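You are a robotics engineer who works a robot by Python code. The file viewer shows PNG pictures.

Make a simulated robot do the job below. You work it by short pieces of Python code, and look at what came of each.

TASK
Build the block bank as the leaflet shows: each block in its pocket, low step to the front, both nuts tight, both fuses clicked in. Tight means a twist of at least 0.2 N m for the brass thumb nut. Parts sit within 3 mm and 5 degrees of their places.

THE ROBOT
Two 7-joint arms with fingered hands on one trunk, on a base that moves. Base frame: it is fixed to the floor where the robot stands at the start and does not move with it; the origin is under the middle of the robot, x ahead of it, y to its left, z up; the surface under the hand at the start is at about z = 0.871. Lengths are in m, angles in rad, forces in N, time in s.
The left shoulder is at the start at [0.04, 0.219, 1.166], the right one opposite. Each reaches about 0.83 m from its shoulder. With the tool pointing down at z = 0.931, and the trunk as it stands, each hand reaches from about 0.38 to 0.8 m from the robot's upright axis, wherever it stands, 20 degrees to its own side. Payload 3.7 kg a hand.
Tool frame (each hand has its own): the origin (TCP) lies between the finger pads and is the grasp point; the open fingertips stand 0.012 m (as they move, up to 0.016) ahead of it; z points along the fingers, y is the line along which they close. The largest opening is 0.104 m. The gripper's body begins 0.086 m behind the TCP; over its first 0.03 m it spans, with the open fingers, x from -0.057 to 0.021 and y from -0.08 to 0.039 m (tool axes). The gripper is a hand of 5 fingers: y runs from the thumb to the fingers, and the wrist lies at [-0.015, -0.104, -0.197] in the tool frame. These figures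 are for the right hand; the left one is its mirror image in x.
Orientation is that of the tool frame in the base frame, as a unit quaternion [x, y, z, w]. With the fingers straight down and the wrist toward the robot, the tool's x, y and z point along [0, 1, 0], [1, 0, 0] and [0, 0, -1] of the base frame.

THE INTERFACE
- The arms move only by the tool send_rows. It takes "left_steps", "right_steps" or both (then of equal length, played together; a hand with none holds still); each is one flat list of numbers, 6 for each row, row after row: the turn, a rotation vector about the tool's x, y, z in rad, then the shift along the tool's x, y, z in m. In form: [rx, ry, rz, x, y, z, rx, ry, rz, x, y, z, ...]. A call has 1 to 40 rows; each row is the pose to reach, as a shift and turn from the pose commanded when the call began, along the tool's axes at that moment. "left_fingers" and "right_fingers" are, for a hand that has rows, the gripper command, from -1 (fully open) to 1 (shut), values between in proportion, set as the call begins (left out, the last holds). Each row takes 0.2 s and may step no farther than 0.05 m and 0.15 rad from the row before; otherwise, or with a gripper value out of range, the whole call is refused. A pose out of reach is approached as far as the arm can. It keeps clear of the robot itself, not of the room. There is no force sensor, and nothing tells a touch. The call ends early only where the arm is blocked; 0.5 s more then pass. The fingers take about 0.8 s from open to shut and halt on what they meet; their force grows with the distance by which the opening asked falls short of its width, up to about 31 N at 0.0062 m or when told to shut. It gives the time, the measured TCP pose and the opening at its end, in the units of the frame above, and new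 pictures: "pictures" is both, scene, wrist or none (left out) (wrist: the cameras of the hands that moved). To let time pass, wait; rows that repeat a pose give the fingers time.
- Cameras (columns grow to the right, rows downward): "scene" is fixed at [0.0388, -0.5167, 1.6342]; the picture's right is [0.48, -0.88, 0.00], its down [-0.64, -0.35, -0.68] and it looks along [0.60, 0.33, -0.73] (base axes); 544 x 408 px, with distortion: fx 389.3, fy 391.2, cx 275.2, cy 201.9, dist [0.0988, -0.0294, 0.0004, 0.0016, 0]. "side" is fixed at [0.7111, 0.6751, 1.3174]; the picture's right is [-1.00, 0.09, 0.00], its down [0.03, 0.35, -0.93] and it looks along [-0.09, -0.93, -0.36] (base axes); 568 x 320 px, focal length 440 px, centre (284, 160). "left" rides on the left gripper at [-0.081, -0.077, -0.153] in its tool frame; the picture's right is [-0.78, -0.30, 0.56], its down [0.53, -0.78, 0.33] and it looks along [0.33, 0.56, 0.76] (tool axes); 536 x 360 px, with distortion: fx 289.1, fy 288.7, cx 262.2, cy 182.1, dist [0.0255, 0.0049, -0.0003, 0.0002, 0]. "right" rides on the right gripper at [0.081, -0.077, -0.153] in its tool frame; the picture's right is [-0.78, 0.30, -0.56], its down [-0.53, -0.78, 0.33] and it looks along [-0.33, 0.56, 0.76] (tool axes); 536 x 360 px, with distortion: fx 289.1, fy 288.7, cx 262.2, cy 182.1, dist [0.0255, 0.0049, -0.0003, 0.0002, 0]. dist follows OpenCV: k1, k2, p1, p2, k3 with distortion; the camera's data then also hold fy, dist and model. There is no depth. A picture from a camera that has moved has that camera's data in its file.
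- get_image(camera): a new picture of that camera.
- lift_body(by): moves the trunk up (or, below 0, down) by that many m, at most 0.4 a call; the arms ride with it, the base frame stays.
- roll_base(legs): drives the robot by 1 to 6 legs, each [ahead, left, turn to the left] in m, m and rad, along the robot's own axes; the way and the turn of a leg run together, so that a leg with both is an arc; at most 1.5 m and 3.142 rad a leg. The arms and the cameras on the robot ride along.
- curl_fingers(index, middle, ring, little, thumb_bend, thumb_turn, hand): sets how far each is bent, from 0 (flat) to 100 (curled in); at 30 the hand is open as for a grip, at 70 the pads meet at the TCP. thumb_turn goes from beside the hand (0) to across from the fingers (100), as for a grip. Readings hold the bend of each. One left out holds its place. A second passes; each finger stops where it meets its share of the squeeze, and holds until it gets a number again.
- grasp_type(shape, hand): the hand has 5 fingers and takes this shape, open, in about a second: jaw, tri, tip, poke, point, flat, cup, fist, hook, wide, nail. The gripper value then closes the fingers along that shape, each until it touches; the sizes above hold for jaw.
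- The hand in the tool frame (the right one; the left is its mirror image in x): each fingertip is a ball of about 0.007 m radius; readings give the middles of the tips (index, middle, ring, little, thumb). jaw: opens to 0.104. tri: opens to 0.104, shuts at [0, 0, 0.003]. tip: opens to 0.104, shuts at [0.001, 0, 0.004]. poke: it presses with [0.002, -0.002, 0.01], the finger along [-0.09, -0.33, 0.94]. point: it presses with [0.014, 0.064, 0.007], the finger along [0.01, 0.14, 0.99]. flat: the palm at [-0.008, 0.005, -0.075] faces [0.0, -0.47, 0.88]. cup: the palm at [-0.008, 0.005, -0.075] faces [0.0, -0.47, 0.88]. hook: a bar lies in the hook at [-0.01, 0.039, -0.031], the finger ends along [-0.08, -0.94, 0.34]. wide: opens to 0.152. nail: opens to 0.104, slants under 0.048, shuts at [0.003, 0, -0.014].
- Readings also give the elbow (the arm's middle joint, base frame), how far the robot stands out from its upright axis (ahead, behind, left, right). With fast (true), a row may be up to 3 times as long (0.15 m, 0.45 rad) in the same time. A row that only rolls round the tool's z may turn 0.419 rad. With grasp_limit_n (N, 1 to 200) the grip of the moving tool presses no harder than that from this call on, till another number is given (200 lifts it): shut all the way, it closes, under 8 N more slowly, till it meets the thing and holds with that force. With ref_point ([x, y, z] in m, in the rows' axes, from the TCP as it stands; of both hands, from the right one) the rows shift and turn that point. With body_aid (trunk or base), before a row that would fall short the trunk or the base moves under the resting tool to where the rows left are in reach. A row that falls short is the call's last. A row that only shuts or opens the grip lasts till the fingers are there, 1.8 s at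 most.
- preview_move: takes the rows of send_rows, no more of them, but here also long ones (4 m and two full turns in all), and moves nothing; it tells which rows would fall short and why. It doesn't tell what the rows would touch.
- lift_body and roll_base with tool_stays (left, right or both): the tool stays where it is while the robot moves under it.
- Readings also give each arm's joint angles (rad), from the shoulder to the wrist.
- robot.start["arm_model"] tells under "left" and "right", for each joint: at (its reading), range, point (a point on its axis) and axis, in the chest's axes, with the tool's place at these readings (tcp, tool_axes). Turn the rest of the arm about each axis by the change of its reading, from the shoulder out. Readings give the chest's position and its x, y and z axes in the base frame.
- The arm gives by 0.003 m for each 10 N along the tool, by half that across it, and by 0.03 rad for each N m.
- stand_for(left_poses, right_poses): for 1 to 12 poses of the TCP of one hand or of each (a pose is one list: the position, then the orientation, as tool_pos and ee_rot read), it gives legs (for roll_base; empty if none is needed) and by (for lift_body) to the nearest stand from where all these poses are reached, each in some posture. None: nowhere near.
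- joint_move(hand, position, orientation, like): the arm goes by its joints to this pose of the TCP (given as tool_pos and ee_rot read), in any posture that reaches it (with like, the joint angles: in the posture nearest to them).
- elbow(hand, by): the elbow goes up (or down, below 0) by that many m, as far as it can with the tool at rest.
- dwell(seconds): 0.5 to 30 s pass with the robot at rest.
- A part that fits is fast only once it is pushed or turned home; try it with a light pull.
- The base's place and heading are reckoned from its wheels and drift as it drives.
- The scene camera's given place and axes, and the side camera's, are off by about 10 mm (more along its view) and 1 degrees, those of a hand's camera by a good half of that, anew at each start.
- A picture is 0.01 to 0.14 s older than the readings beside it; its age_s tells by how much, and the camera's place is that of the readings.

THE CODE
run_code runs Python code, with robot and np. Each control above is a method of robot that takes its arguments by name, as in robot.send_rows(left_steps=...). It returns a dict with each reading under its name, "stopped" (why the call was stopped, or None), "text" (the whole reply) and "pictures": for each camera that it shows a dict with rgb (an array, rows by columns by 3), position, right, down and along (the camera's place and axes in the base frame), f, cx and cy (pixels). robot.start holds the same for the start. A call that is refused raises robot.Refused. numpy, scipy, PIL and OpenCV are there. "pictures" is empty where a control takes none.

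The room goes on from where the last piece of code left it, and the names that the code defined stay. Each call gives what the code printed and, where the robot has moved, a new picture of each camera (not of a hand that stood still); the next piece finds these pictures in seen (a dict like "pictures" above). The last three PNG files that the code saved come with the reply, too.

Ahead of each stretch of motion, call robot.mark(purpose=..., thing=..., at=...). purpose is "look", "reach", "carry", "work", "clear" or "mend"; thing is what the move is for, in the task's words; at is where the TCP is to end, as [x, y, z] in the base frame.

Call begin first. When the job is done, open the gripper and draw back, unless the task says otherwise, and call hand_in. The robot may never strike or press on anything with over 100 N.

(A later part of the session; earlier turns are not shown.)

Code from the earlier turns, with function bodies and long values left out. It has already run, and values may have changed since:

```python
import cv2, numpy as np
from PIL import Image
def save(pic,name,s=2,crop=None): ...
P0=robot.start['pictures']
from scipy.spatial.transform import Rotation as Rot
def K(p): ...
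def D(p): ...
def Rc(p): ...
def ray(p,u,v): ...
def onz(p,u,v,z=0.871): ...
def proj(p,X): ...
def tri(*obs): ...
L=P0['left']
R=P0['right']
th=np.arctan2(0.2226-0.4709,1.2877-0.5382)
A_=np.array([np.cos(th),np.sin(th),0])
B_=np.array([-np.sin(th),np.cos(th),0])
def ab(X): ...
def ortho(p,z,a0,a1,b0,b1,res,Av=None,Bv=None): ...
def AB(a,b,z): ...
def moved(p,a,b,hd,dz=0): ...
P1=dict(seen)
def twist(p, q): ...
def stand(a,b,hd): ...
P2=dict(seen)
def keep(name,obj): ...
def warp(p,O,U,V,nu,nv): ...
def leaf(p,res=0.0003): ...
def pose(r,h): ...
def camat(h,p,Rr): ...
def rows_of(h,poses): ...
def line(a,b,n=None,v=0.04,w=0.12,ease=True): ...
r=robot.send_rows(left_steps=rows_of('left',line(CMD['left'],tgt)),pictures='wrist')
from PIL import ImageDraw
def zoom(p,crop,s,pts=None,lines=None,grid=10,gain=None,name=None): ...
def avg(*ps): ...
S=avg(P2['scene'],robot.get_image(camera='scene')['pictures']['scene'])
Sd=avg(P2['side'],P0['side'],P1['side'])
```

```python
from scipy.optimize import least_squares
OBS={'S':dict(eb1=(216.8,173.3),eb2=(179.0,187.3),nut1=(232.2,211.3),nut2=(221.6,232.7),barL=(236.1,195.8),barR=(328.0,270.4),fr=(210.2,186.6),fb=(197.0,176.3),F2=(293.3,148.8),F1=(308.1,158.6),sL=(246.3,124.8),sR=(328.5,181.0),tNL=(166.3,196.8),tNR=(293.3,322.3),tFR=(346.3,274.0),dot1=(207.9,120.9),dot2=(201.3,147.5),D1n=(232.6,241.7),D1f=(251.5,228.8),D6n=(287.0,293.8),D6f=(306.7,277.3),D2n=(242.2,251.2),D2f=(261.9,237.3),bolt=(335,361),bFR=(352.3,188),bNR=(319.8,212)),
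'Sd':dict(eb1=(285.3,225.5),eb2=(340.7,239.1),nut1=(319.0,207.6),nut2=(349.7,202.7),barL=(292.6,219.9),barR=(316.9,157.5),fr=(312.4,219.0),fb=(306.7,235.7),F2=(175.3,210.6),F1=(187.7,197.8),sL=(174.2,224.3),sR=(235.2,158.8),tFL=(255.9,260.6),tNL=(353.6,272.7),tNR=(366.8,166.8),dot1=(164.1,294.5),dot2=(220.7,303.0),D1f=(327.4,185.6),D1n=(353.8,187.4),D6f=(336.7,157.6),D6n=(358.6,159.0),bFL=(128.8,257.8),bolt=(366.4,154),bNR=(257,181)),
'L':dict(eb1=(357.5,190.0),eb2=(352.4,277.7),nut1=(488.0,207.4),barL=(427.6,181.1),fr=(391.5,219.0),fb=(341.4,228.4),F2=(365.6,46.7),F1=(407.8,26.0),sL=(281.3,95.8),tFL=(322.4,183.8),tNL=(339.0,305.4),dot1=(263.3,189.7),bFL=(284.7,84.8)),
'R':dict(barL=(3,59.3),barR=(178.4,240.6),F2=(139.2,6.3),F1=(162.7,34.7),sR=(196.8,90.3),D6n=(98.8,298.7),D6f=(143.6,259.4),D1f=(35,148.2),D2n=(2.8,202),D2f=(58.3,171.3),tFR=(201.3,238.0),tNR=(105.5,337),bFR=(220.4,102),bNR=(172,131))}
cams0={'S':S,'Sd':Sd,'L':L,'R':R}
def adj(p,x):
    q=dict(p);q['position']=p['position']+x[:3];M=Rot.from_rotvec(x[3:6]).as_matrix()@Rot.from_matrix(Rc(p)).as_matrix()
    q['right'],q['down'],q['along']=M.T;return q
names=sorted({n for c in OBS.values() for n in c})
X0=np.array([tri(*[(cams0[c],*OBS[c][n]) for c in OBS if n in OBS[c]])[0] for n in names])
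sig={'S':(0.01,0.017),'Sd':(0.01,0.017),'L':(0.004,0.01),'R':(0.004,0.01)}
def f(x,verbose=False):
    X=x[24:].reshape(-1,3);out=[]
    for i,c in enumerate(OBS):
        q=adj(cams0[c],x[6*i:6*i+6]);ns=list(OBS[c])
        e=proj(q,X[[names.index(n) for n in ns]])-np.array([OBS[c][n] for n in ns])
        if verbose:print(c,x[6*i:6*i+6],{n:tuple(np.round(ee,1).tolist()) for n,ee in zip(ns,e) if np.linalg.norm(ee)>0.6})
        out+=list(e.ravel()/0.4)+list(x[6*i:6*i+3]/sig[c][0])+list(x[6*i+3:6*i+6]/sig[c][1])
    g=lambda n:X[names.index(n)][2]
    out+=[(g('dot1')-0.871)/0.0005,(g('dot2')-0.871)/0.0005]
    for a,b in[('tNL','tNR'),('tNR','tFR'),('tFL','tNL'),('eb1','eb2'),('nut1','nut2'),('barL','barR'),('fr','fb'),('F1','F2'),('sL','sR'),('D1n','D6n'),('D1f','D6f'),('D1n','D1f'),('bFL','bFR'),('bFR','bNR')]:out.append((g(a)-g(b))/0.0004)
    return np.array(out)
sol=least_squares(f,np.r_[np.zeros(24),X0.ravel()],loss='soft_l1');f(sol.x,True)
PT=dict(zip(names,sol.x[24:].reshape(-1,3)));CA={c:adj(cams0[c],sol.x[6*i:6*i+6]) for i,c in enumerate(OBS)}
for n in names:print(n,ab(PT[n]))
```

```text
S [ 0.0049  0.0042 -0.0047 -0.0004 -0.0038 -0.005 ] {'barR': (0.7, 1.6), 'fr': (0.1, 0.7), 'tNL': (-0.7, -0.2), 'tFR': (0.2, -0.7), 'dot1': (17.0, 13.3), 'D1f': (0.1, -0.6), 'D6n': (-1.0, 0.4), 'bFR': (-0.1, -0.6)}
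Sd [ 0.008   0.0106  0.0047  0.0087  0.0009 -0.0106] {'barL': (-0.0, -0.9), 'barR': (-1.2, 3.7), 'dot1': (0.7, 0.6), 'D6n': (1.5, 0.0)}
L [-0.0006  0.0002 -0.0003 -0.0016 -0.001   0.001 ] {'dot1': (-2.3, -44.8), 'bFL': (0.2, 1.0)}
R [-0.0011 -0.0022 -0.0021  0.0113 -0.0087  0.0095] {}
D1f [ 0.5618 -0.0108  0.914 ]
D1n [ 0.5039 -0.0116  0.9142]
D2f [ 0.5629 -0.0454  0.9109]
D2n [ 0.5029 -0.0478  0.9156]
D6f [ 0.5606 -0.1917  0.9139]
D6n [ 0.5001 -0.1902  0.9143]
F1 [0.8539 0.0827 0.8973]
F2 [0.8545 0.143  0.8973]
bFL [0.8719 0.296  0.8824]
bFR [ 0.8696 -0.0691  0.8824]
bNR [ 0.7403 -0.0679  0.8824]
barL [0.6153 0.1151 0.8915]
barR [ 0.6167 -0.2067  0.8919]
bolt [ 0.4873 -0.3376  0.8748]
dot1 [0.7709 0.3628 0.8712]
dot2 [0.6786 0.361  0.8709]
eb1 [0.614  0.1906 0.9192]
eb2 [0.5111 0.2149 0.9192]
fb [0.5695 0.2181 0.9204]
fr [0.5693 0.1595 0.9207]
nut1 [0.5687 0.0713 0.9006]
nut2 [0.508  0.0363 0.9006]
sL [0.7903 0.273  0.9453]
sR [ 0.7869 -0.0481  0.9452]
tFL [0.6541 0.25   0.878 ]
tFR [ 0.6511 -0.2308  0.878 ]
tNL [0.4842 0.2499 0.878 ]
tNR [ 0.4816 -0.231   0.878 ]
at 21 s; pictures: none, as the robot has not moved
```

```python
del OBS['S']['dot1'];del OBS['Sd']['barR'];OBS['L']['dot2']=OBS['L'].pop('dot1');del OBS['Sd']['dot1']
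names=sorted({n for c in OBS.values() for n in c})
X0=np.array([PT[n] for n in names])
def f(x,verbose=False):
    X=x[24:].reshape(-1,3);out=[]
    for i,c in enumerate(OBS):
        q=adj(cams0[c],x[6*i:6*i+6]);ns=list(OBS[c])
        e=proj(q,X[[names.index(n) for n in ns]])-np.array([OBS[c][n] for n in ns])
        if verbose:print(c,x[6*i:6*i+6],{n:tuple(np.round(ee,1).tolist()) for n,ee in zip(ns,e) if np.linalg.norm(ee)>0.6})
        out+=list(e.ravel()/0.4)+list(x[6*i:6*i+3]/sig[c][0])+list(x[6*i+3:6*i+6]/sig[c][1])
    g=lambda n:X[names.index(n)][2]
    out+=[(g('dot2')-0.871)/0.0005]
    for a,b in[('tNL','tNR'),('tNR','tFR'),('tFL','tNL'),('eb1','eb2'),('nut1','nut2'),('barL','barR'),('fr','fb'),('F1','F2'),('sL','sR'),('D1n','D6n'),('D1f','D6f'),('D1n','D1f'),('bFL','bFR'),('bFR','bNR')]:out.append((g(a)-g(b))/0.0004)
    return np.array(out)
sol=least_squares(f,np.r_[np.zeros(24),X0.ravel()],loss='soft_l1');f(sol.x,True)
PT=dict(zip(names,sol.x[24:].reshape(-1,3)));CA={c:adj(cams0[c],sol.x[6*i:6*i+6]) for i,c in enumerate(OBS)}
for n in names:print(n,ab(PT[n]))
# block frame: +x = low step (front), +y left, origin bottom centre. keys: (sx,sy,level) level b=bottom,f=fin top
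BO={'orange':[('Sd',-1,-1,'b',117.0,303.0),('Sd',1,-1,'b',147.3,294.3),('Sd',-1,1,'f',108.3,258.6),('L',-1,1,'f',234,96.3),('L',-1,-1,'f',226,107),('L',1,1,'b',265.6,123.3),('S',-1,-1,'f',232.3,104.3),('S',-1,1,'f',240.5,104.5),('S',1,-1,'b',231,130),('S',1,1,'b',239.3,130.2)],
'blue':[('Sd',1,-1,'b',174,299.3),('Sd',1,1,'b',191,300),('Sd',-1,-1,'f',177.3,246.5),('Sd',-1,1,'f',195,247.5),('L',1,1,'b',261,165.2),('L',-1,1,'b',281.2,155),('S',-1,1,'b',224.7,145.3),('S',1,1,'b',214.3,139.7),('S',-1,-1,'b',230,141)],
'green':[('S',1,-1,'b',356.2,232.5),('S',1,1,'b',367,231.4),('S',-1,-1,'f',355,200.7),('S',-1,1,'f',365.8,200),('R',1,-1,'b',218.5,171.7),('R',1,1,'b',231.5,171.8),('R',-1,-1,'b',214,149.3),('R',-1,-1,'f',230.7,132.8),('Sd',-1,-1,'b',245,172.7),('Sd',1,-1,'b',258,168.7),('Sd',-1,1,'b',239,168.7)],
'purple':[('S',1,1,'b',369.3,208.5),('S',-1,1,'b',387.3,208),('R',-1,1,'b',255,141.5),('R',-1,-1,'f',271,115),('R',-1,1,'f',273.2,127),('R',1,-1,'b',235,127.3),('Sd',1,-1,'b',216.3,172),('Sd',1,1,'b',224,170),('Sd',-1,-1,'b',208,166.5),('Sd',-1,-1,'f',206.3,144.6),('Sd',-1,1,'f',215.5,143.2)],
'yellow':[('S',1,1,'b',374.3,253),('S',-1,1,'b',392.5,263.4),('S',-1,-1,'f',404,238.5),('R',1,1,'b',237.3,205),('R',-1,1,'b',255,221.3),('R',-1,-1,'f',281.5,201.5),('Sd',1,-1,'b',262,159.7),('Sd',1,1,'b',271.7,160.2),('Sd',-1,-1,'f',262.5,133),('Sd',-1,1,'f',272.5,133.5)],
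'white':[('S',-1,1,'b',383.3,232.3),('S',-1,-1,'b',392.8,238.5),('S',-1,1,'f',388.8,215),('S',-1,-1,'f',397.8,221),('R',-1,1,'b',249,176),('R',-1,-1,'b',257.5,185.8),('R',-1,1,'f',267.5,163),('R',-1,-1,'f',276.7,172.5),('Sd',-1,-1,'f',248.5,136.5)],
'red':[('S',-1,-1,'b',273.5,368.6),('S',1,-1,'b',297.3,365.3),('S',-1,1,'f',271.3,339.5),('Sd',-1,1,'b',394.8,168.6),('Sd',1,1,'b',381,164.3),('Sd',-1,-1,'b',400.5,166),('Sd',-1,-1,'f',402.6,144)]}
ini={'orange':(0.81,0.368,215),'blue':(0.737,0.345,100),'green':(0.785,-0.165,205),'purple':(0.879,-0.151,130),'yellow':(0.759,-0.264,100),'white':(0.828,-0.233,10),'red':(0.41,-0.277,-45)}
def fb(x,verbose=False):
    Lb,Wb,Hf=x[:3];out=[]
    for i,n in enumerate(BO):
        a,b,ps=x[3+3*i:6+3*i]
        for c,sx,sy,lv,u,v in BO[n]:
            l=np.array([sx*Lb/2,sy*Wb/2]);X=AB(a+np.cos(ps)*l[0]-np.sin(ps)*l[1],b+np.sin(ps)*l[0]+np.cos(ps)*l[1],0.871+(Hf if lv=='f' else 0))
            e=proj(CA[c],X)[0]-[u,v];out+=list(e/0.5)
            if verbose and np.linalg.norm(e)>1.5:print(n,c,sx,sy,lv,e)
    return np.array(out)
sb=least_squares(fb,np.r_[0.042,0.026,0.064,np.array([[v[0],v[1],np.radians(v[2])] for v in ini.values()]).ravel()],loss='soft_l1');fb(sb.x,True)
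print(sb.x[:3]);BLK={n:sb.x[3+3*i:6+3*i] for i,n in enumerate(BO)}
for n in BLK:print(n,BLK[n][:2],np.degrees(BLK[n][2]))
```

```text
S [ 0.0049  0.0002 -0.006   0.0018 -0.0046 -0.0031] {'barR': (1.0, 1.7), 'fr': (0.1, 0.6), 'tFR': (0.2, -0.8), 'D6n': (-1.1, 0.4), 'bFR': (-0.0, -0.7)}
Sd [ 0.0071  0.0085  0.0017  0.0054 -0.0017 -0.0116] {'D6n': (1.3, 0.0)}
L [ 0.      0.0016 -0.0001 -0.0084  0.001  -0.0012] {}
R [-0.0018 -0.0033 -0.0025  0.0095 -0.0103  0.0108] {}
D1f [ 0.562  -0.0126  0.9142]
D1n [ 0.5042 -0.0133  0.9143]
D2f [ 0.5631 -0.0473  0.9113]
D2n [ 0.5032 -0.0498  0.9159]
D6f [ 0.561  -0.1933  0.9141]
D6n [ 0.5007 -0.1919  0.9144]
F1 [0.8534 0.0809 0.8983]
F2 [0.8539 0.1411 0.8983]
bFL [0.8717 0.2932 0.8831]
bFR [ 0.8695 -0.0704  0.8831]
bNR [ 0.7402 -0.0695  0.8831]
barL [0.6157 0.1138 0.8905]
barR [ 0.6182 -0.2082  0.8906]
bolt [ 0.4876 -0.3394  0.8754]
dot2 [0.6782 0.3593 0.871 ]
eb1 [0.6142 0.1893 0.9194]
eb2 [0.5115 0.2137 0.9193]
fb [0.5697 0.2168 0.9206]
fr [0.5696 0.1584 0.9209]
nut1 [0.5689 0.0701 0.9007]
nut2 [0.5083 0.0347 0.9007]
sL [0.7897 0.2711 0.9459]
sR [ 0.7866 -0.0497  0.9459]
tFL [0.6543 0.248  0.8781]
tFR [ 0.6517 -0.2323  0.8781]
tNL [0.4847 0.2485 0.8781]
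tNR [ 0.4822 -0.2327  0.8781]
green Sd -1 1 b [-0.0111  2.4195]
[0.0448 0.0257 0.0654]
orange [0.8244 0.3695] 219.36500060209244
blue [0.7436 0.342 ] 99.54564968176606
green [ 0.7887 -0.1603] 235.02863080823457
purple [ 0.8758 -0.1493] 138.96656043950145
yellow [ 0.7629 -0.2593] 98.31042809607801
white [ 0.8348 -0.2278] 0.6653083125005181
red [ 0.4197 -0.2718] -35.40451249811149
at 21 s; pictures: none, as the robot has not moved
```

```python
zoom(S,(425,175,544,345),7,name='a.png',gain=0.7)
AM=robot.start['arm_model']
def fk(h,q,allp=False):
    m=AM[h];Rr=np.eye(3);t=np.zeros(3);axs=[];pts=[]
    for i in range(7):
        ax=np.array(m['axis'][i]);ax=ax/np.linalg.norm(ax);pt=np.array(m['point'][i])
        axs.append(Rr@ax);pts.append(Rr@pt+t)
        an=q[i]-m['at'][i];Kx=np.array([[0,-ax[2],ax[1]],[ax[2],0,-ax[0]],[-ax[1],ax[0],0]])
        Ri=np.eye(3)+np.sin(an)*Kx+(1-np.cos(an))*Kx@Kx
        t=t+Rr@(pt-Ri@pt);Rr=Rr@Ri
    p=Rr@np.array(m['tcp'])+t;T=Rr@TA[h]
    return (p,T,np.array(axs),np.array(pts)) if allp else (p,T)
TA={h:Rot.from_matrix(np.array(AM[h]['tool_axes']).T).as_matrix() for h in AM}
def chest(r): 
    M=np.array(r['chest axes']);return np.array(r['chest position']),M
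print(r['chest axes'],r['robot x, y, heading'])
for h in AM:
    p,T=fk(h,r[h+'_joint angles']);c,M=chest(r)
    print(c+M.T@p,r[h+'_tool_pos'],Rot.from_matrix(M.T@T).as_quat(),r[h+'_ee_rot'])
    p,T,axs,pts=fk(h,AM[h]['at'],True);print((pts-p)@T,axs[6]@T)
    qs=np.linspace(0.035,1,20);print([(round(e,2),round(np.linalg.norm(fk(h,[0,0,0,e,0,0,0],True)[3][5]-fk(h,[0,0,0,e,0,0,0],True)[3][1]),3)) for e in qs])
    print(fk(h,np.zeros(7),True))
```

```text
[[-0.4548, 0.8906, -0.0021], [-0.8906, -0.4548, 0.0012], [0.0001, 0.0024, 1.0]] [1.3436, -0.87, 2.045]
[ 0.9981 -0.4018  1.1945] [0.9984, -0.3989, 1.1918] [-0.1519  0.966   0.1882 -0.0915] [-0.152, 0.966, 0.187, -0.091]
[[ 0.114  -0.5168 -0.0516]
 [ 0.1825 -0.5168 -0.0516]
 [ 0.2095 -0.4255 -0.0525]
 [ 0.255  -0.2076 -0.0635]
 [ 0.1825 -0.1617 -0.1061]
 [ 0.0149 -0.1045 -0.1972]
 [ 0.0149 -0.0714 -0.1533]] [ 0.0001 -0.6019 -0.7986]
[(np.float64(0.04), np.float64(0.611)), (np.float64(0.09), np.float64(0.611)), (np.float64(0.14), np.float64(0.611)), (np.float64(0.19), np.float64(0.611)), (np.float64(0.24), np.float64(0.61)), (np.float64(0.29), np.float64(0.609)), (np.float64(0.34), np.float64(0.608)), (np.float64(0.39), np.float64(0.606)), (np.float64(0.44), np.float64(0.604)), (np.float64(0.49), np.float64(0.601)), (np.float64(0.54), np.float64(0.598)), (np.float64(0.59), np.float64(0.595)), (np.float64(0.64), np.float64(0.591)), (np.float64(0.7), np.float64(0.587)), (np.float64(0.75), np.float64(0.583)), (np.float64(0.8), np.float64(0.578)), (np.float64(0.85), np.float64(0.573)), (np.float64(0.9), np.float64(0.567)), (np.float64(0.95), np.float64(0.561)), (np.float64(1.0), np.float64(0.555))]
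(array([ 0.004 ,  0.2047, -0.8301]), array([[-0.0001,  0.8   , -0.6   ],
       [ 1.    , -0.0009, -0.0014],
       [-0.0016, -0.6   , -0.8   ]]), array([[ 0.    , -1.    ,  0.0016],
       [ 1.    ,  0.    ,  0.0023],
       [-0.0023,  0.0017,  1.    ],
       [-0.    , -1.    ,  0.0017],
       [-0.0022,  0.0017,  1.    ],
       [ 0.0001, -1.    ,  0.0017],
       [-0.0023,  0.0017,  1.    ]]), array([[ 0.0373,  0.1525,  0.0004],
       [ 0.0373,  0.221 ,  0.0003],
       [ 0.0376,  0.2209, -0.0949],
       [ 0.0581,  0.2205, -0.3169],
       [ 0.0383,  0.2204, -0.4106],
       [ 0.0388,  0.22  , -0.6097],
       [ 0.0389,  0.2199, -0.6646]]))
[ 1.4759 -0.2849  1.1595] [1.4745, -0.2829, 1.1563] [-0.2336  0.9723  0.0001  0.    ] [-0.233, 0.973, -0.001, -0.001]
[[ 0.2314 -0.419  -0.0071]
 [ 0.1629 -0.419  -0.007 ]
 [ 0.0745 -0.3843 -0.0006]
 [-0.1272 -0.2893  0.0011]
 [-0.1028 -0.2231 -0.0637]
 [-0.015  -0.1044 -0.1973]
 [-0.015  -0.0713 -0.1533]] [-0.      0.6018  0.7987]
[(np.float64(0.04), np.float64(0.611)), (np.float64(0.09), np.float64(0.611)), (np.float64(0.14), np.float64(0.611)), (np.float64(0.19), np.float64(0.611)), (np.float64(0.24), np.float64(0.61)), (np.float64(0.29), np.float64(0.609)), (np.float64(0.34), np.float64(0.608)), (np.float64(0.39), np.float64(0.606)), (np.float64(0.44), np.float64(0.604)), (np.float64(0.49), np.float64(0.601)), (np.float64(0.54), np.float64(0.598)), (np.float64(0.59), np.float64(0.595)), (np.float64(0.64), np.float64(0.591)), (np.float64(0.7), np.float64(0.587)), (np.float64(0.75), np.float64(0.583)), (np.float64(0.8), np.float64(0.578)), (np.float64(0.85), np.float64(0.573)), (np.float64(0.9), np.float64(0.567)), (np.float64(0.95), np.float64(0.561)), (np.float64(1.0), np.float64(0.555))]
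(array([ 0.0041, -0.2035, -0.8295]), array([[ 0.0001,  0.8001, -0.5999],
       [ 1.    , -0.001 , -0.0012],
       [-0.0016, -0.5999, -0.8001]]), array([[ 0.    , -1.    ,  0.0016],
       [-1.    , -0.    , -0.0023],
       [ 0.0023, -0.0016, -1.    ],
       [-0.0001, -1.    ,  0.0016],
       [ 0.0023, -0.0016, -1.    ],
       [-0.0002, -1.    ,  0.0016],
       [ 0.0024, -0.0016, -1.    ]]), array([[ 0.0373, -0.1487,  0.0009],
       [ 0.0373, -0.2172,  0.001 ],
       [ 0.0375, -0.2174, -0.0942],
       [ 0.058 , -0.2178, -0.3162],
       [ 0.0383, -0.2179, -0.41  ],
       [ 0.0388, -0.2182, -0.609 ],
       [ 0.039 , -0.2183, -0.664 ]]))
at 21 s; pictures: a.png
```

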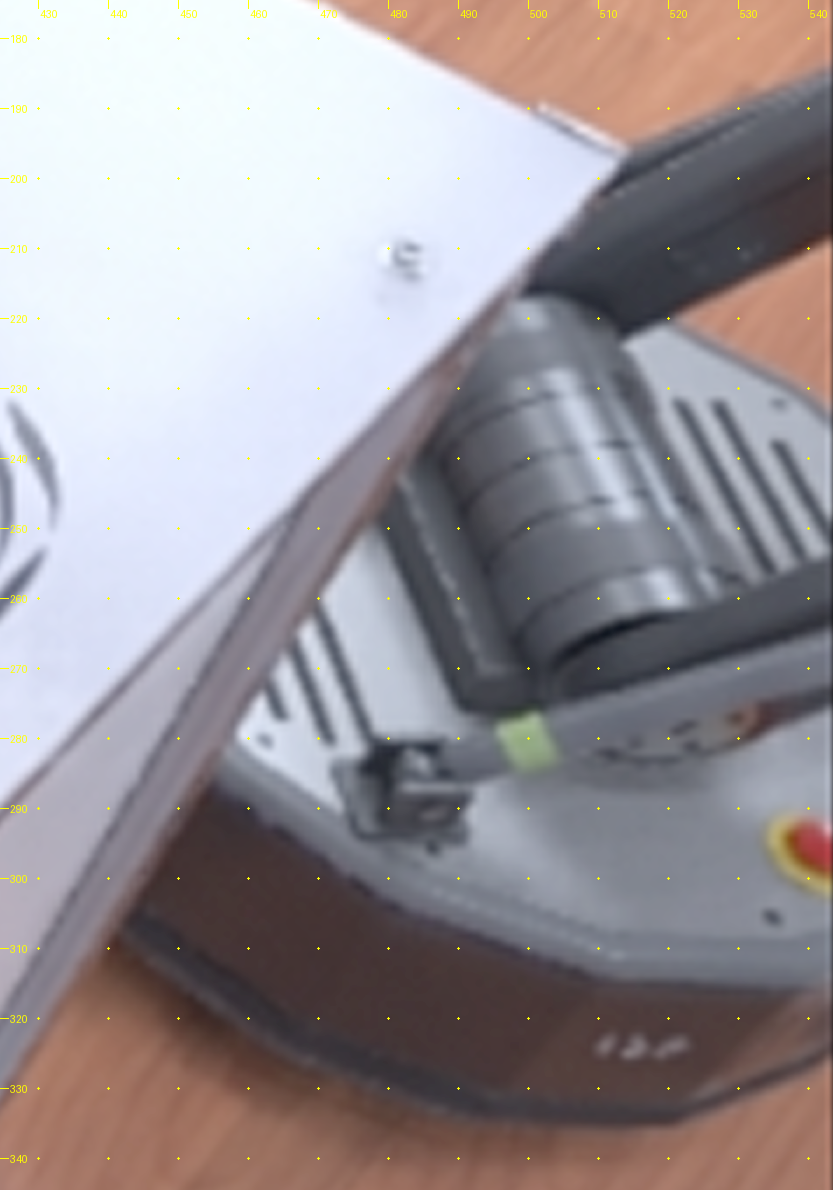

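```python
bp=np.array(r['robot x, y, heading'])
def torob(X,bp): c,s=np.cos(bp[2]),np.sin(bp[2]);return np.array([[c,s],[-s,c]])@(X[:2]-bp[:2])
for z in(0.2,0.24,0.28):
    Q=np.array([torob(onz(CA['S'],u,v,z),bp) for u,v in[(456,284),(482,303),(512,314),(544,315),(520,220.5),(544,234)]]);print(z,Q.T,np.linalg.norm(Q,axis=1))
for z in(0.02,0.05):
    Q=np.array([torob(onz(CA['S'],u,v,z),bp) for u,v in[(441,307),(466,325),(495,334),(520,335),(544,324)]]);print(z,Q.T,np.linalg.norm(Q,axis=1))
bp1=np.array([-0.2181,-0.6299,-0.012])
for z in(0.2,0.24,0.28):
    Q=np.array([torob(onz(CA['Sd'],368+u/5,100+v/5,z),bp1) for u,v in pts]) if False else np.array([torob(onz(CA['Sd'],368+u/5,100+v/5,z),bp1) for u,v in [(272,850),(345,775),(470,758),(780,825),(955,955),(990,1040),(945,1100),(430,1095),(295,1000)]]);print(z,Q.T,np.linalg.norm(Q,axis=1))
for u,v in [(650,520),(790,815)]:print(ab(onz(CA['Sd'],368+u/5,100+v/5,0)))
for u,v in [(1232/3,520/3),(1280/3,955/3)]:print(ab(onz(CA['Sd'],u,v)))
for n,(u,v) in dict(c1=(192,452),c2=(790,187),c3=(1540,592)).items():print(n,ab(onz(CA['S'],u/3,v/3)))
print('stand top',ab(tri((CA['S'],783/3,88/3),(CA['Sd'],75/3,388/3))[0]),ab(tri((CA['S'],1143/3,263/3),(CA['Sd'],496/3,228/3))[0]))
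print('stand foot',ab(onz(CA['S'],253.8,115,0.873)),ab(onz(CA['S'],352,179,0.873)),ab(onz(CA['S'],274,122.5,0.873)),ab(onz(CA['S'],332.5,161.5,0.873)))
print('rib top',ab(tri((CA['S'],866/3,172/3),(CA['Sd'],170/3,442/3))[0]),ab(tri((CA['S'],1066/3,280/3),(CA['Sd'],412/3,330/3))[0]))
```

```text
0.2 [[ 0.1852  0.1112  0.0158 -0.0998 -0.2018 -0.2727]
 [ 0.1003  0.1818  0.2231  0.2211 -0.2525 -0.1755]] [0.2107 0.2131 0.2236 0.2426 0.3232 0.3243]
0.24 [[ 0.2055  0.1335  0.0408 -0.0716 -0.1707 -0.2396]
 [ 0.1254  0.2046  0.2447  0.2428 -0.2175 -0.1427]] [0.2407 0.2443 0.2481 0.2532 0.2765 0.2789]
0.28 [[ 0.2257  0.1559  0.0658 -0.0434 -0.1396 -0.2066]
 [ 0.1504  0.2273  0.2663  0.2645 -0.1826 -0.1099]] [0.2713 0.2756 0.2743 0.268  0.2298 0.234 ]
0.02 [[ 0.1936  0.1125  0.0075 -0.0913 -0.2085]
 [ 0.1071  0.186   0.2197  0.2187  0.1649]] [0.2213 0.2174 0.2199 0.237  0.2659]
0.05 [[ 0.2069  0.1274  0.0243 -0.0727 -0.1877]
 [ 0.1237  0.2011  0.2342  0.2332  0.1804]] [0.2411 0.2381 0.2355 0.2443 0.2603]
0.2 [[ 0.1845  0.0749 -0.0504 -0.2696 -0.3018 -0.2607 -0.1838  0.1856  0.2419]
 [-0.1958 -0.2997 -0.3155 -0.1891 -0.0083  0.0883  0.1457  0.1053 -0.0055]] [0.269  0.3089 0.3195 0.3293 0.302  0.2752 0.2346 0.2134 0.2419]
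0.24 [[ 0.2108  0.1051 -0.0157 -0.227  -0.2582 -0.2184 -0.1443  0.2119  0.2661]
 [-0.1414 -0.2417 -0.2569 -0.135   0.0393  0.1325  0.1879  0.1489  0.042 ]] [0.2538 0.2635 0.2573 0.2641 0.2611 0.2555 0.2369 0.259  0.2694]
0.28 [[ 0.2371  0.1354  0.019  -0.1845 -0.2145 -0.1762 -0.1049  0.2381  0.2904]
 [-0.0871 -0.1836 -0.1982 -0.0809  0.087   0.1767  0.23    0.1925  0.0895]] [0.2526 0.2281 0.1992 0.2014 0.2314 0.2495 0.2528 0.3062 0.3039]
[-0.3575 -1.9604  0.    ]
[-0.3443 -1.2721  0.    ]
[ 0.3689 -0.2292  0.871 ]
[0.3732 0.3273 0.871 ]
c1 [0.3732 0.6172 0.871 ]
c2 [1.1648 0.6191 0.871 ]
c3 [ 1.1531 -0.3708  0.871 ]
stand top [0.9461 0.3768 1.1375] [ 0.9437 -0.0451  1.1371]
stand foot [0.9045 0.3767 0.873 ] [ 0.9036 -0.0434  0.873 ] [0.9254 0.3002 0.873 ] [0.9199 0.0427 0.873 ]
rib top [0.9751 0.2907 1.0783] [0.9718 0.04   1.076 ]
at 21 s; pictures: none, as the robot has not moved
```

```python
def top(p,z,a0,a1,b0,b1,res,gain=0.8,grid=0.01,Av=None,Bv=None,O=np.zeros(3)):
    Av=A_ if Av is None else Av;Bv=B_ if Bv is None else Bv
    nu=int(round((b1-b0)/res));nv=int(round((a1-a0)/res))
    im=warp(p,O+a1*Av+b1*Bv+np.array([0,0,z]),-Bv*res,-Av*res,nu,nv);im=(255*(im/255.)**gain).astype(np.uint8)
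    I=Image.fromarray(im);d=ImageDraw.Draw(I)
    if grid:
        for b in np.arange(np.ceil(b0/grid),b1/grid)*grid:
            X=(b1-b)/res;d.text((X+1,0),'%d'%round(b*1000),fill=(255,255,0))
            for a in np.arange(np.ceil(a0/grid),a1/grid)*grid:
                Y=(a1-a)/res;d.point([(X,Y),(X+1,Y),(X,Y+1),(X-1,Y),(X,Y-1)],fill=(255,255,0))
        for a in np.arange(np.ceil(a0/grid),a1/grid)*grid:d.text((0,(a1-a)/res-5),'%d'%round(a*1000),fill=(255,255,0))
    return np.array(I)
Image.fromarray(np.vstack([top(CA[c],0.894,0.735,0.875,-0.08,0.30,0.00025) for c in('L','R')])).save('a.png')
Image.fromarray(np.vstack([top(CA[c],0.894,0.735,0.875,-0.08,0.30,0.00025) for c in('S','Sd')])).save('b.png')
```

```text
at 21 s; pictures: a.png, b.png
```

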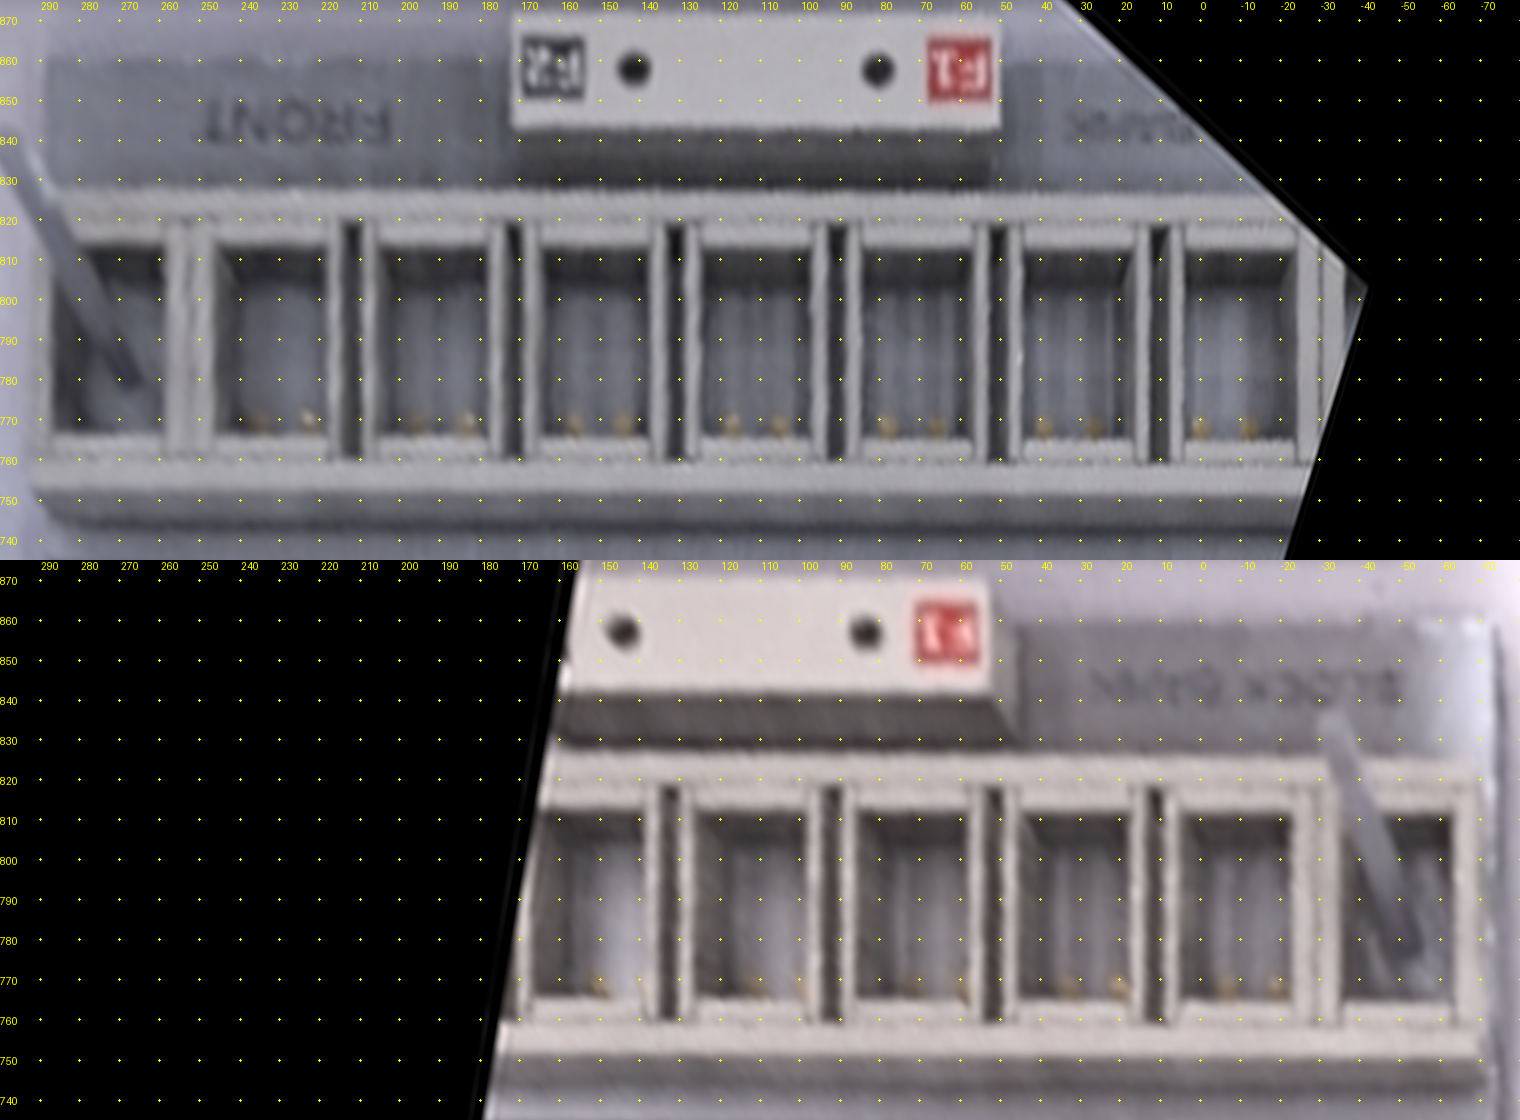

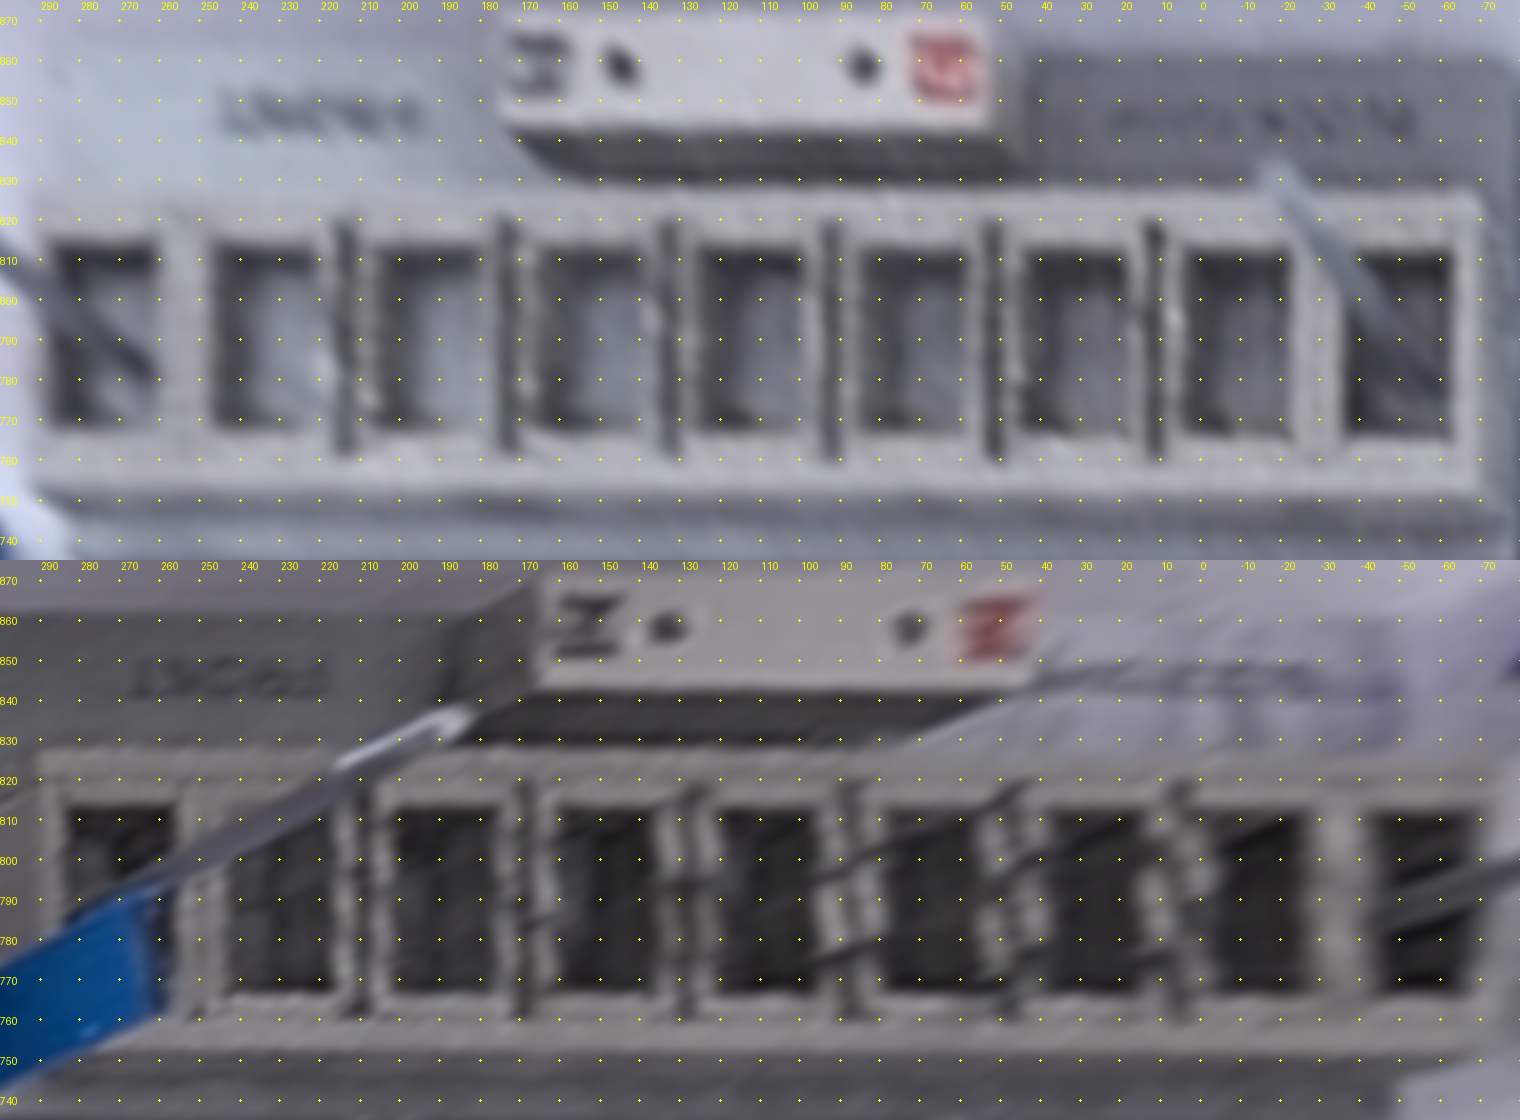

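```python
RD=Rot.from_matrix(np.array([[0,1,0],[1,0,0],[0,0,-1.]]).T)
def ori(yaw,al=0,be=0): # table frame; degrees
    return Rot.from_euler('z',yaw,degrees=True)*RD*Rot.from_euler('x',al,degrees=True)*Rot.from_euler('y',be,degrees=True)
LIM=np.array(AM['left']['range'])
T0z=np.array([[0,0.8,-0.6],[1,0,0],[0,-0.6,-0.8]])
SW=np.radians(np.arange(-180,180,6.))
def Ry(a): 
    a=np.asarray(a);c,s=np.cos(a),np.sin(a);z=0*a;return np.stack([np.stack([c,z,s],-1),np.stack([z,z+1,z],-1),np.stack([-s,z,c],-1)],-2)
def ik_all(h,p,T):
    """p,T in chest axes. returns q (n,7), elbow (n,3)"""
    sg=1 if h=='left' else -1
    Sh=np.array([0.0373,0.221 if h=='left' else -0.2172,0.0005]);W=p+T@np.array([0.015*sg,-0.1044,-0.1973]);w=W-Sh;d=np.linalg.norm(w)
    e=np.array([0.02,0,-0.317]);fv=np.array([-0.02,0,-0.293]);l1,l2=np.linalg.norm(e),np.linalg.norm(fv)
    c=(d*d-l1*l1-l2*l2)/(2*l1*l2)
    if c>=1:return None
    q4=np.arccos(max(c,-1))+np.arctan2(0.02,0.317)+np.arctan2(0.02,0.293)
    R4=Ry(-q4);w0=e+R4@fv;n0=w0/np.linalg.norm(w0);u0=e-(e@n0)*n0;u0/=np.linalg.norm(u0);F0=np.stack([n0,u0,np.cross(n0,u0)],1)
    n=w/d;u=np.array([0,0,-1.])+n[2]*n;u/=np.linalg.norm(u);v=np.cross(n,u)
    U=np.cos(SW)[:,None]*u+np.sin(SW)[:,None]*v
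    F=np.stack([np.broadcast_to(n,U.shape),U,np.cross(n,U)],2);Ru=F@F0.T
    a=Rot.from_matrix(Ru).as_euler('YXZ')
    qa=np.c_[-a[:,0],sg*a[:,1],sg*a[:,2]]
    wr=lambda x:(x+np.pi)%(2*np.pi)-np.pi
    qb=np.c_[wr(qa[:,0]+np.pi),np.pi-qa[:,1],wr(qa[:,2]+np.pi)];qb[:,1]=wr(qb[:,1])
    Rw=np.transpose(Ru@R4,(0,2,1))@T@T0z.T
    b=Rot.from_matrix(Rw).as_euler('ZYZ');w1=np.c_[sg*b[:,0],-b[:,1],sg*b[:,2]];w2=np.c_[wr(w1[:,0]+np.pi),-w1[:,1],wr(w1[:,2]+np.pi)]
    E=Sh+Ru@e;Q4=np.full((len(SW),1),q4)
    return np.vstack([np.c_[x,Q4,y] for x in(qa,qb) for y in(w1,w2)]),np.vstack([E]*4)
import warnings;warnings.filterwarnings('ignore')
def margin(h,st,pos,Rr,full=False):
    a0,b0,hd,zc=st;Rz=Rot.from_euler('z',-hd,degrees=True)
    o=ik_all(h,Rz.apply(np.array(pos)-[a0,b0,zc]),(Rz*Rr).as_matrix())
    if o is None:return -1
    Q,E=o;m=np.minimum(Q-LIM[:,0],LIM[:,1]-Q);m[:,3]=np.minimum(Q[:,3]-0.3,m[:,3]);m=m.min(1)
    sg=1 if h=='left' else -1
    m=np.where((E[:,2]+zc>1.03)&((E[:,1]*sg>0.2)|(E[:,0]>0.24)),m,-1)
    return (m.max(),Q[m.argmax()],E[m.argmax()]) if full else m.max()
for h in AM:
    p,T=fk(h,AM[h]['at']);Q,E=ik_all(h,p,T);i=np.abs(Q-AM[h]['at']).sum(1).argmin();print(Q[i],AM[h]['at'])
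import time;t=time.time()
for st in[(0.08,0.11,0,1.166),(0.08,0.11,30,1.166),(0.08,0.15,60,1.166),(0.08,0.05,80,1.166)]:
    print(st)
    for pos in[(0.788,-0.05,0.94),(0.788,0.11,0.92),(0.788,0.27,0.94)]:
        print(pos,[y for y in range(-180,180,15) if margin('right',st,pos,ori(y))>0.1])
print(time.time()-t)
```

```text
[ 1.6118  0.3005 -1.1401  1.5287  0.9782 -1.7369  1.0502] [1.58057, 0.28588, -1.09764, 1.52856, 0.93951, -1.76418, 1.03044]
[ 1.3525  1.1678 -0.5972  1.8101 -1.8381  1.7822 -2.6858] [1.38946, 1.19084, -0.65904, 1.8113, -1.81584, 1.74934, -2.67681]
(0.08, 0.11, 0, 1.166)
(0.788, -0.05, 0.94) [-45, -30, -15, 0, 15, 30]
(0.788, 0.11, 0.92) [0, 15]
(0.788, 0.27, 0.94) []
(0.08, 0.11, 30, 1.166)
(0.788, -0.05, 0.94) [-105, -90, -75, -60, -45, -30, -15, 0, 15, 30, 45, 60, 75, 90]
(0.788, 0.11, 0.92) [-75, -60, -45, -30, -15, 0, 15, 30, 45, 60, 75, 90]
(0.788, 0.27, 0.94) [-30, -15, 0, 15, 30, 45, 60, 75]
(0.08, 0.15, 60, 1.166)
(0.788, -0.05, 0.94) [-165, -150, -135, -120, -105, -90, -75, -60, -45, -30, -15, 0, 15, 30, 45, 60, 75, 90, 105, 120]
(0.788, 0.11, 0.92) [-150, -135, -120, -105, -90, -75, -60, -45, -30, -15, 0, 15, 30, 45, 60, 75, 90, 105, 120, 135, 150]
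(0.788, 0.27, 0.94) [-105, -90, -75, -60, -45, -30, -15, 0, 15, 30, 45, 60, 75, 90, 105, 120, 135]
(0.08, 0.05, 80, 1.166)
(0.788, -0.05, 0.94) [-180, -165, -150, -135, -120, -105, -90, -75, -60, -45, -30, -15, 0, 15, 30, 45, 60, 75, 90, 105, 120, 135, 150]
(0.788, 0.11, 0.92) [-180, -165, -150, -135, -120, -105, -90, -75, -60, -45, -30, -15, 0, 15, 30, 45, 60, 75, 90, 105, 120, 135, 150, 165]
(0.788, 0.27, 0.94) [-105, -90, -75, -60, -45, -30, -15, 0, 15, 30, 45, 60, 75, 90, 105, 120, 135]
0.3412473201751709
at 21 s; pictures: none, as the robot has not moved
```

```python
def margin(h,st,pos,Rr,br=None,full=False):
    a0,b0,hd,zc=st;Rz=Rot.from_euler('z',-hd,degrees=True)
    o=ik_all(h,Rz.apply(np.array(pos)-[a0,b0,zc]),(Rz*Rr).as_matrix())
    if o is None:return (-1,None,None) if full else -1
    Q,E=o;m=np.minimum(Q-LIM[:,0],LIM[:,1]-Q);m[:,3]=np.minimum(Q[:,3]-0.3,m[:,3]);m=m.min(1)
    sg=1 if h=='left' else -1
    ok=(E[:,2]+zc>1.03)&((E[:,1]*sg>0.2)|(E[:,0]>0.24))
    if br is not None: ok&=Q[:,5]*br>0
    m=np.where(ok,m,-1)
    return (m.max(),Q[m.argmax()],E[m.argmax()]) if full else m.max()
def finpos(n,z=0.925):
    a,b,ps=BLK[n];return (a-0.02*np.cos(ps),b-0.02*np.sin(ps),z)
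pk=dict(zip(['green','white','red','blue','yellow','purple','orange'],0.111+0.04*np.arange(-3,4)))
def score(st,br,verbose=False):
    out={}
    M=lambda pos,y,al=0,be=0:margin('right',st,pos,ori(y,al,be),br)
    for n in BLK:
        best=(-2,)
        for fl in(0,180):
          for be in(0,-15,15):
           for al in (0,-12,12):
            y=np.degrees(BLK[n][2])+fl
            m=min(M((*BLK[n][:2],0.90),y,al,be),M((0.788,pk[n],0.912),fl,al,be))-0.002*(abs(be)+abs(al))
            best=max(best,(round(m,2),fl,al,be))
        out[n]=best
    out['div']=max((round(min(M(p,y,0,be) for p in[(0.532,-0.013,0.908),(0.532,-0.193,0.908),(0.788,0.011,0.913),(0.788,0.211,0.913)])-0.002*abs(be),2),y,be) for y in(90,-90) for be in(0,-15,15))
    out['end']=min(M(p,0) for p in[(0.614,0.189,0.91),(0.511,0.214,0.91),(0.788,0.271,0.915),(0.788,-0.05,0.915),(0.617,-0.047,0.89)]).round(2),
    out['fuse']=max((round(min(M(p,y) for p in[(0.57,0.217,0.912),(0.57,0.158,0.912),(0.854,0.08,0.915),(0.854,0.141,0.915)]),2),y) for y in(0,45,90,-45,-90))
    out['nutL']=(sum(M((0.79,0.271,0.945),y)>0.12 for y in range(-180,180,15))*15/600,)
    out['nutR']=(sum(M((0.787,-0.05,0.945),y)>0.12 for y in range(-180,180,15))*15/600,)
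    return out
for hd in(45,60,75,90):
  for b0 in(-0.05,0.05,0.15):
    for br in(-1,1):
        o=score((0.08,b0,hd,1.166),br);print(hd,b0,br,' '.join('%s:%s'%(k[:4],','.join('%g'%x for x in v)) for k,v in o.items()))
```

```text
45 -0.05 -1 oran:-1,180,0,0 blue:-0.03,0,-12,-15 gree:0.52,0,12,0 purp:-1,180,0,0 yell:0.6,0,12,0 whit:0.87,0,0,15 red:-0.34,0,12,15 div:0.05,90,-15 end:0.03 fuse:0.46,0 nutL:0.1 nutR:0.4
45 -0.05 1 oran:-1,180,0,0 blue:-0.03,0,-12,-15 gree:0.56,0,12,0 purp:-1,180,0,0 yell:0.61,0,0,-15 whit:0.71,0,12,0 red:-0.34,0,12,15 div:0.05,90,-15 end:0.03 fuse:0.46,0 nutL:0.1 nutR:0.4
45 0.05 -1 oran:-1,180,0,0 blue:0.58,0,0,-15 gree:0.6,0,12,0 purp:-1,180,0,0 yell:0.55,0,12,-15 whit:0.83,0,0,0 red:0.13,180,12,-15 div:0.25,90,0 end:0.13 fuse:0.29,0 nutL:0.225 nutR:0.45
45 0.05 1 oran:-1,180,0,0 blue:0.58,0,0,-15 gree:0.6,0,12,0 purp:-1,180,0,0 yell:0.57,0,0,-15 whit:0.77,0,12,0 red:0.13,180,12,-15 div:0.25,90,0 end:0.13 fuse:0.31,-45 nutL:0.225 nutR:0.45
45 0.15 -1 oran:-1,180,0,0 blue:0.63,0,-12,0 gree:0.73,0,12,15 purp:0.05,180,12,-15 yell:0.28,0,12,-15 whit:0.77,0,0,0 red:0.31,0,12,15 div:0.22,90,0 end:0.03 fuse:0.21,-45 nutL:0.325 nutR:0.425
45 0.15 1 oran:-1,180,0,0 blue:0.62,0,0,0 gree:0.75,0,0,15 purp:0.05,180,12,-15 yell:0.28,0,12,-15 whit:0.74,0,0,0 red:0.31,0,12,15 div:0.36,90,0 end:0.03 fuse:0.22,-45 nutL:0.325 nutR:0.425
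60 -0.05 -1 oran:-1,180,0,0 blue:0.51,0,0,-15 gree:0.63,0,12,15 purp:-1,180,0,0 yell:0.61,0,12,0 whit:0.75,0,0,0 red:0.1,180,12,-15 div:0.14,90,0 end:0.07 fuse:0.37,0 nutL:0.225 nutR:0.5
60 -0.05 1 oran:-1,180,0,0 blue:0.51,0,0,-15 gree:0.65,0,0,15 purp:-1,180,0,0 yell:0.64,0,0,0 whit:0.72,0,12,0 red:0.1,180,12,-15 div:0.14,90,0 end:0.07 fuse:0.37,0 nutL:0.225 nutR:0.5
60 0.05 -1 oran:0,180,12,-15 blue:0.64,0,0,0 gree:0.7,0,12,15 purp:0.27,180,12,-15 yell:0.44,0,12,0 whit:0.77,0,12,0 red:0.28,180,12,0 div:0.27,90,15 end:0.05 fuse:0.32,90 nutL:0.3 nutR:0.5
60 0.05 1 oran:0,180,12,-15 blue:0.64,0,0,0 gree:0.7,0,12,15 purp:0.27,180,12,-15 yell:0.53,0,12,-15 whit:0.77,0,12,0 red:0.33,180,12,0 div:0.36,90,15 end:0.05 fuse:0.32,90 nutL:0.3 nutR:0.525
60 0.15 -1 oran:0.29,180,12,0 blue:0.76,0,12,0 gree:0.71,0,12,15 purp:0.28,180,12,0 yell:0.26,180,12,0 whit:0.69,0,0,0 red:0.37,0,12,0 div:0.22,90,15 end:-0.16 fuse:0.28,90 nutL:0.425 nutR:0.475
60 0.15 1 oran:0.33,180,12,-15 blue:0.67,0,0,0 gree:0.71,0,12,15 purp:0.31,180,12,0 yell:0.34,180,12,0 whit:0.69,0,0,0 red:0.38,180,12,0 div:0.37,90,0 end:-0.16 fuse:0.3,-90 nutL:0.425 nutR:0.5
75 -0.05 -1 oran:-1,180,0,0 blue:0.69,0,0,-15 gree:0.72,0,12,15 purp:0.23,180,12,-15 yell:0.42,0,12,0 whit:0.73,0,12,15 red:0.25,180,12,-15 div:0.25,90,15 end:-0 fuse:0.33,90 nutL:0.3 nutR:0.575
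75 -0.05 1 oran:-1,180,0,0 blue:0.55,0,0,-15 gree:0.72,0,12,15 purp:0.23,180,12,-15 yell:0.56,0,12,0 whit:0.7,0,12,15 red:0.25,180,12,-15 div:0.27,90,15 end:-0 fuse:0.33,90 nutL:0.3 nutR:0.6
75 0.05 -1 oran:0.36,180,12,-15 blue:0.75,0,12,0 gree:0.75,0,12,15 purp:0.33,180,12,-15 yell:0.39,180,12,0 whit:0.75,0,12,-15 red:0.36,180,12,15 div:0.17,-90,-15 end:-0.07 fuse:0.23,90 nutL:0.4 nutR:0.55
75 0.05 1 oran:0.36,180,12,-15 blue:0.65,0,0,-15 gree:0.79,0,12,0 purp:0.47,180,12,-15 yell:0.55,180,12,-15 whit:0.75,0,12,-15 red:0.53,180,12,0 div:0.27,90,15 end:-0.07 fuse:0.4,-90 nutL:0.4 nutR:0.575
75 0.15 -1 oran:0.39,180,12,0 blue:0.78,0,12,0 gree:0.73,0,12,15 purp:0.37,180,12,0 yell:0.37,180,12,15 whit:0.61,0,0,-15 red:0.46,0,12,0 div:0.16,-90,-15 end:-0.3 fuse:0.24,-90 nutL:0.5 nutR:0.475
75 0.15 1 oran:0.55,180,12,-15 blue:0.75,0,12,0 gree:0.73,0,12,15 purp:0.45,180,12,0 yell:0.31,180,12,-15 whit:0.61,0,0,-15 red:0.51,180,12,15 div:0.16,-90,-15 end:-0.3 fuse:0.24,-90 nutL:0.5 nutR:0.475
90 -0.05 -1 oran:0.29,180,12,-15 blue:0.81,0,12,-15 gree:0.75,0,12,15 purp:0.35,180,12,-15 yell:0.35,180,12,0 whit:0.79,0,12,0 red:0.39,180,12,0 div:0.05,-90,0 end:0.03 fuse:0.27,90 nutL:0.35 nutR:0.55
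90 -0.05 1 oran:0.24,180,12,-15 blue:0.69,0,0,0 gree:0.78,0,12,0 purp:0.43,180,12,-15 yell:0.43,180,12,-15 whit:0.79,0,12,0 red:0.39,180,12,0 div:0.08,90,0 end:0.03 fuse:0.29,-45 nutL:0.35 nutR:0.6
90 0.05 -1 oran:0.37,180,12,0 blue:0.77,0,12,0 gree:0.7,0,12,0 purp:0.39,180,12,0 yell:0.37,180,12,0 whit:0.65,0,12,-15 red:0.42,0,12,0 div:0.15,-90,-15 end:-0.21 fuse:0.33,-90 nutL:0.45 nutR:0.5
90 0.05 1 oran:0.54,180,12,-15 blue:0.73,0,12,0 gree:0.71,0,12,0 purp:0.38,180,12,-15 yell:0.31,180,12,-15 whit:0.65,0,12,-15 red:0.54,180,12,0 div:0.15,-90,-15 end:-0.21 fuse:0.33,-90 nutL:0.45 nutR:0.5
90 0.15 -1 oran:0.35,180,12,15 blue:0.65,0,12,0 gree:0.51,0,12,15 purp:0.16,180,12,15 yell:0.34,180,12,15 whit:0.52,0,-12,-15 red:0.46,0,12,-15 div:0.21,-90,-15 end:-0.36 fuse:0.17,-90 nutL:0.525 nutR:0.375
90 0.15 1 oran:0.56,180,12,0 blue:0.67,0,12,0 gree:0.54,0,0,15 purp:0.17,180,0,0 yell:0.33,180,12,0 whit:0.44,0,0,-15 red:0.48,180,12,15 div:0.09,-90,-15 end:-0.36 fuse:0.17,-90 nutL:0.55 nutR:0.375
at 21 s; pictures: none, as the robot has not moved
```

```python
def arcpts(p,leg,n=20):
    out=[]
    for s in np.linspace(0,1,n):
        w=leg[2]*s;v=np.array(leg[:2])*s
        V=np.eye(2) if abs(w)<1e-9 else np.array([[np.sin(w),-(1-np.cos(w))],[1-np.cos(w),np.sin(w)]])/w
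        c,sn=np.cos(p[2]),np.sin(p[2]);d=np.array([[c,-sn],[sn,c]])@V@v
        out.append([*ab(np.r_[p[:2]+d,0])[:2],np.degrees(p[2]+w-th)])
    return np.array(out)
def dtab(q): return np.hypot(np.maximum(np.maximum(0.371-q[:,0],q[:,0]-1.16),0),np.maximum(np.maximum(-0.372-q[:,1],q[:,1]-0.618),0))
p=np.array(r['robot x, y, heading']);w1=stand(1.15,-0.85,92);w2=stand(0.09,-0.72,68)
legs=[twist(p,w1),twist(w1,w2)];print(legs)
q=np.vstack([arcpts(p,legs[0]),arcpts(w1,legs[1])]);print(dtab(q).min(),q[:,1].min())
if dtab(q).min()>0.36:
    robot.mark(purpose="reach",thing="dividers",at=[float(x) for x in AB(0.61,-0.44,1.157)])
    r=robot.roll_base(legs=legs);print(r['text']);bp=np.array(r['robot x, y, heading']);print(ab(np.r_[bp[:2],0]),np.degrees(bp[2]-th))
```

```text
[[-0.25420369196493653, 0.5584461138853573, -0.7592052864278305], [-0.05645388022298424, 1.0743073388873374, -0.418879020478639]]
0.3639480910243827 -0.8598037932876352
t: 29.2
left_tool_pos: [0.1558, -0.1966, 1.1924]
left_ee_rot: [0.406, 0.889, 0.211, 0.028]
left_finger_gap: 0.1036
left_shape: jaw
left_bend: [30.0, 30.0, 30.0, 30.0, 30.0, 97.0]
left_fingertips: [[-0.006, 0.0589, 0.0024], [0.0104, 0.0592, 0.0039], [0.0281, 0.0602, 0.0], [0.0432, 0.057, -0.0193], [0.0002, -0.0588, 0.0017]]
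left_joint angles: [1.623, 0.517, -1.066, 1.803, 0.764, -1.585, 0.855]
left_elbow: [-0.2083, -0.2179, 1.1923]
right_tool_pos: [0.4504, -0.5902, 1.1567]
right_ee_rot: [0.34, 0.94, -0.001, -0.001]
right_finger_gap: 0.1037
right_shape: jaw
right_bend: [30.0, 30.0, 30.0, 30.0, 30.0, 97.0]
right_fingertips: [[0.0061, 0.0576, 0.003], [-0.0106, 0.0596, 0.0031], [-0.0282, 0.0593, 0.0], [-0.0424, 0.0576, -0.0186], [0.0005, -0.0591, 0.0022]]
right_joint angles: [1.388, 1.192, -0.66, 1.808, -1.815, 1.747, -2.681]
right_elbow: [0.3595, -0.8972, 1.156]
trunk travel left (down, up): [-0.402, 0.069]
robot x, y, heading: [-0.1379, -0.6995, 0.878]
stands out: [0.642, 0.342, 0.435, 0.582]
chest position: [-0.1377, -0.6975, 1.166]
chest axes: [[0.6398, 0.7685, -0.0018], [-0.7685, 0.6398, -0.0008], [0.0005, 0.0019, 1.0]]
[ 0.0891 -0.7074  0.    ] 68.63508400456843
at 29 s; pictures: scene, right, left, side
```

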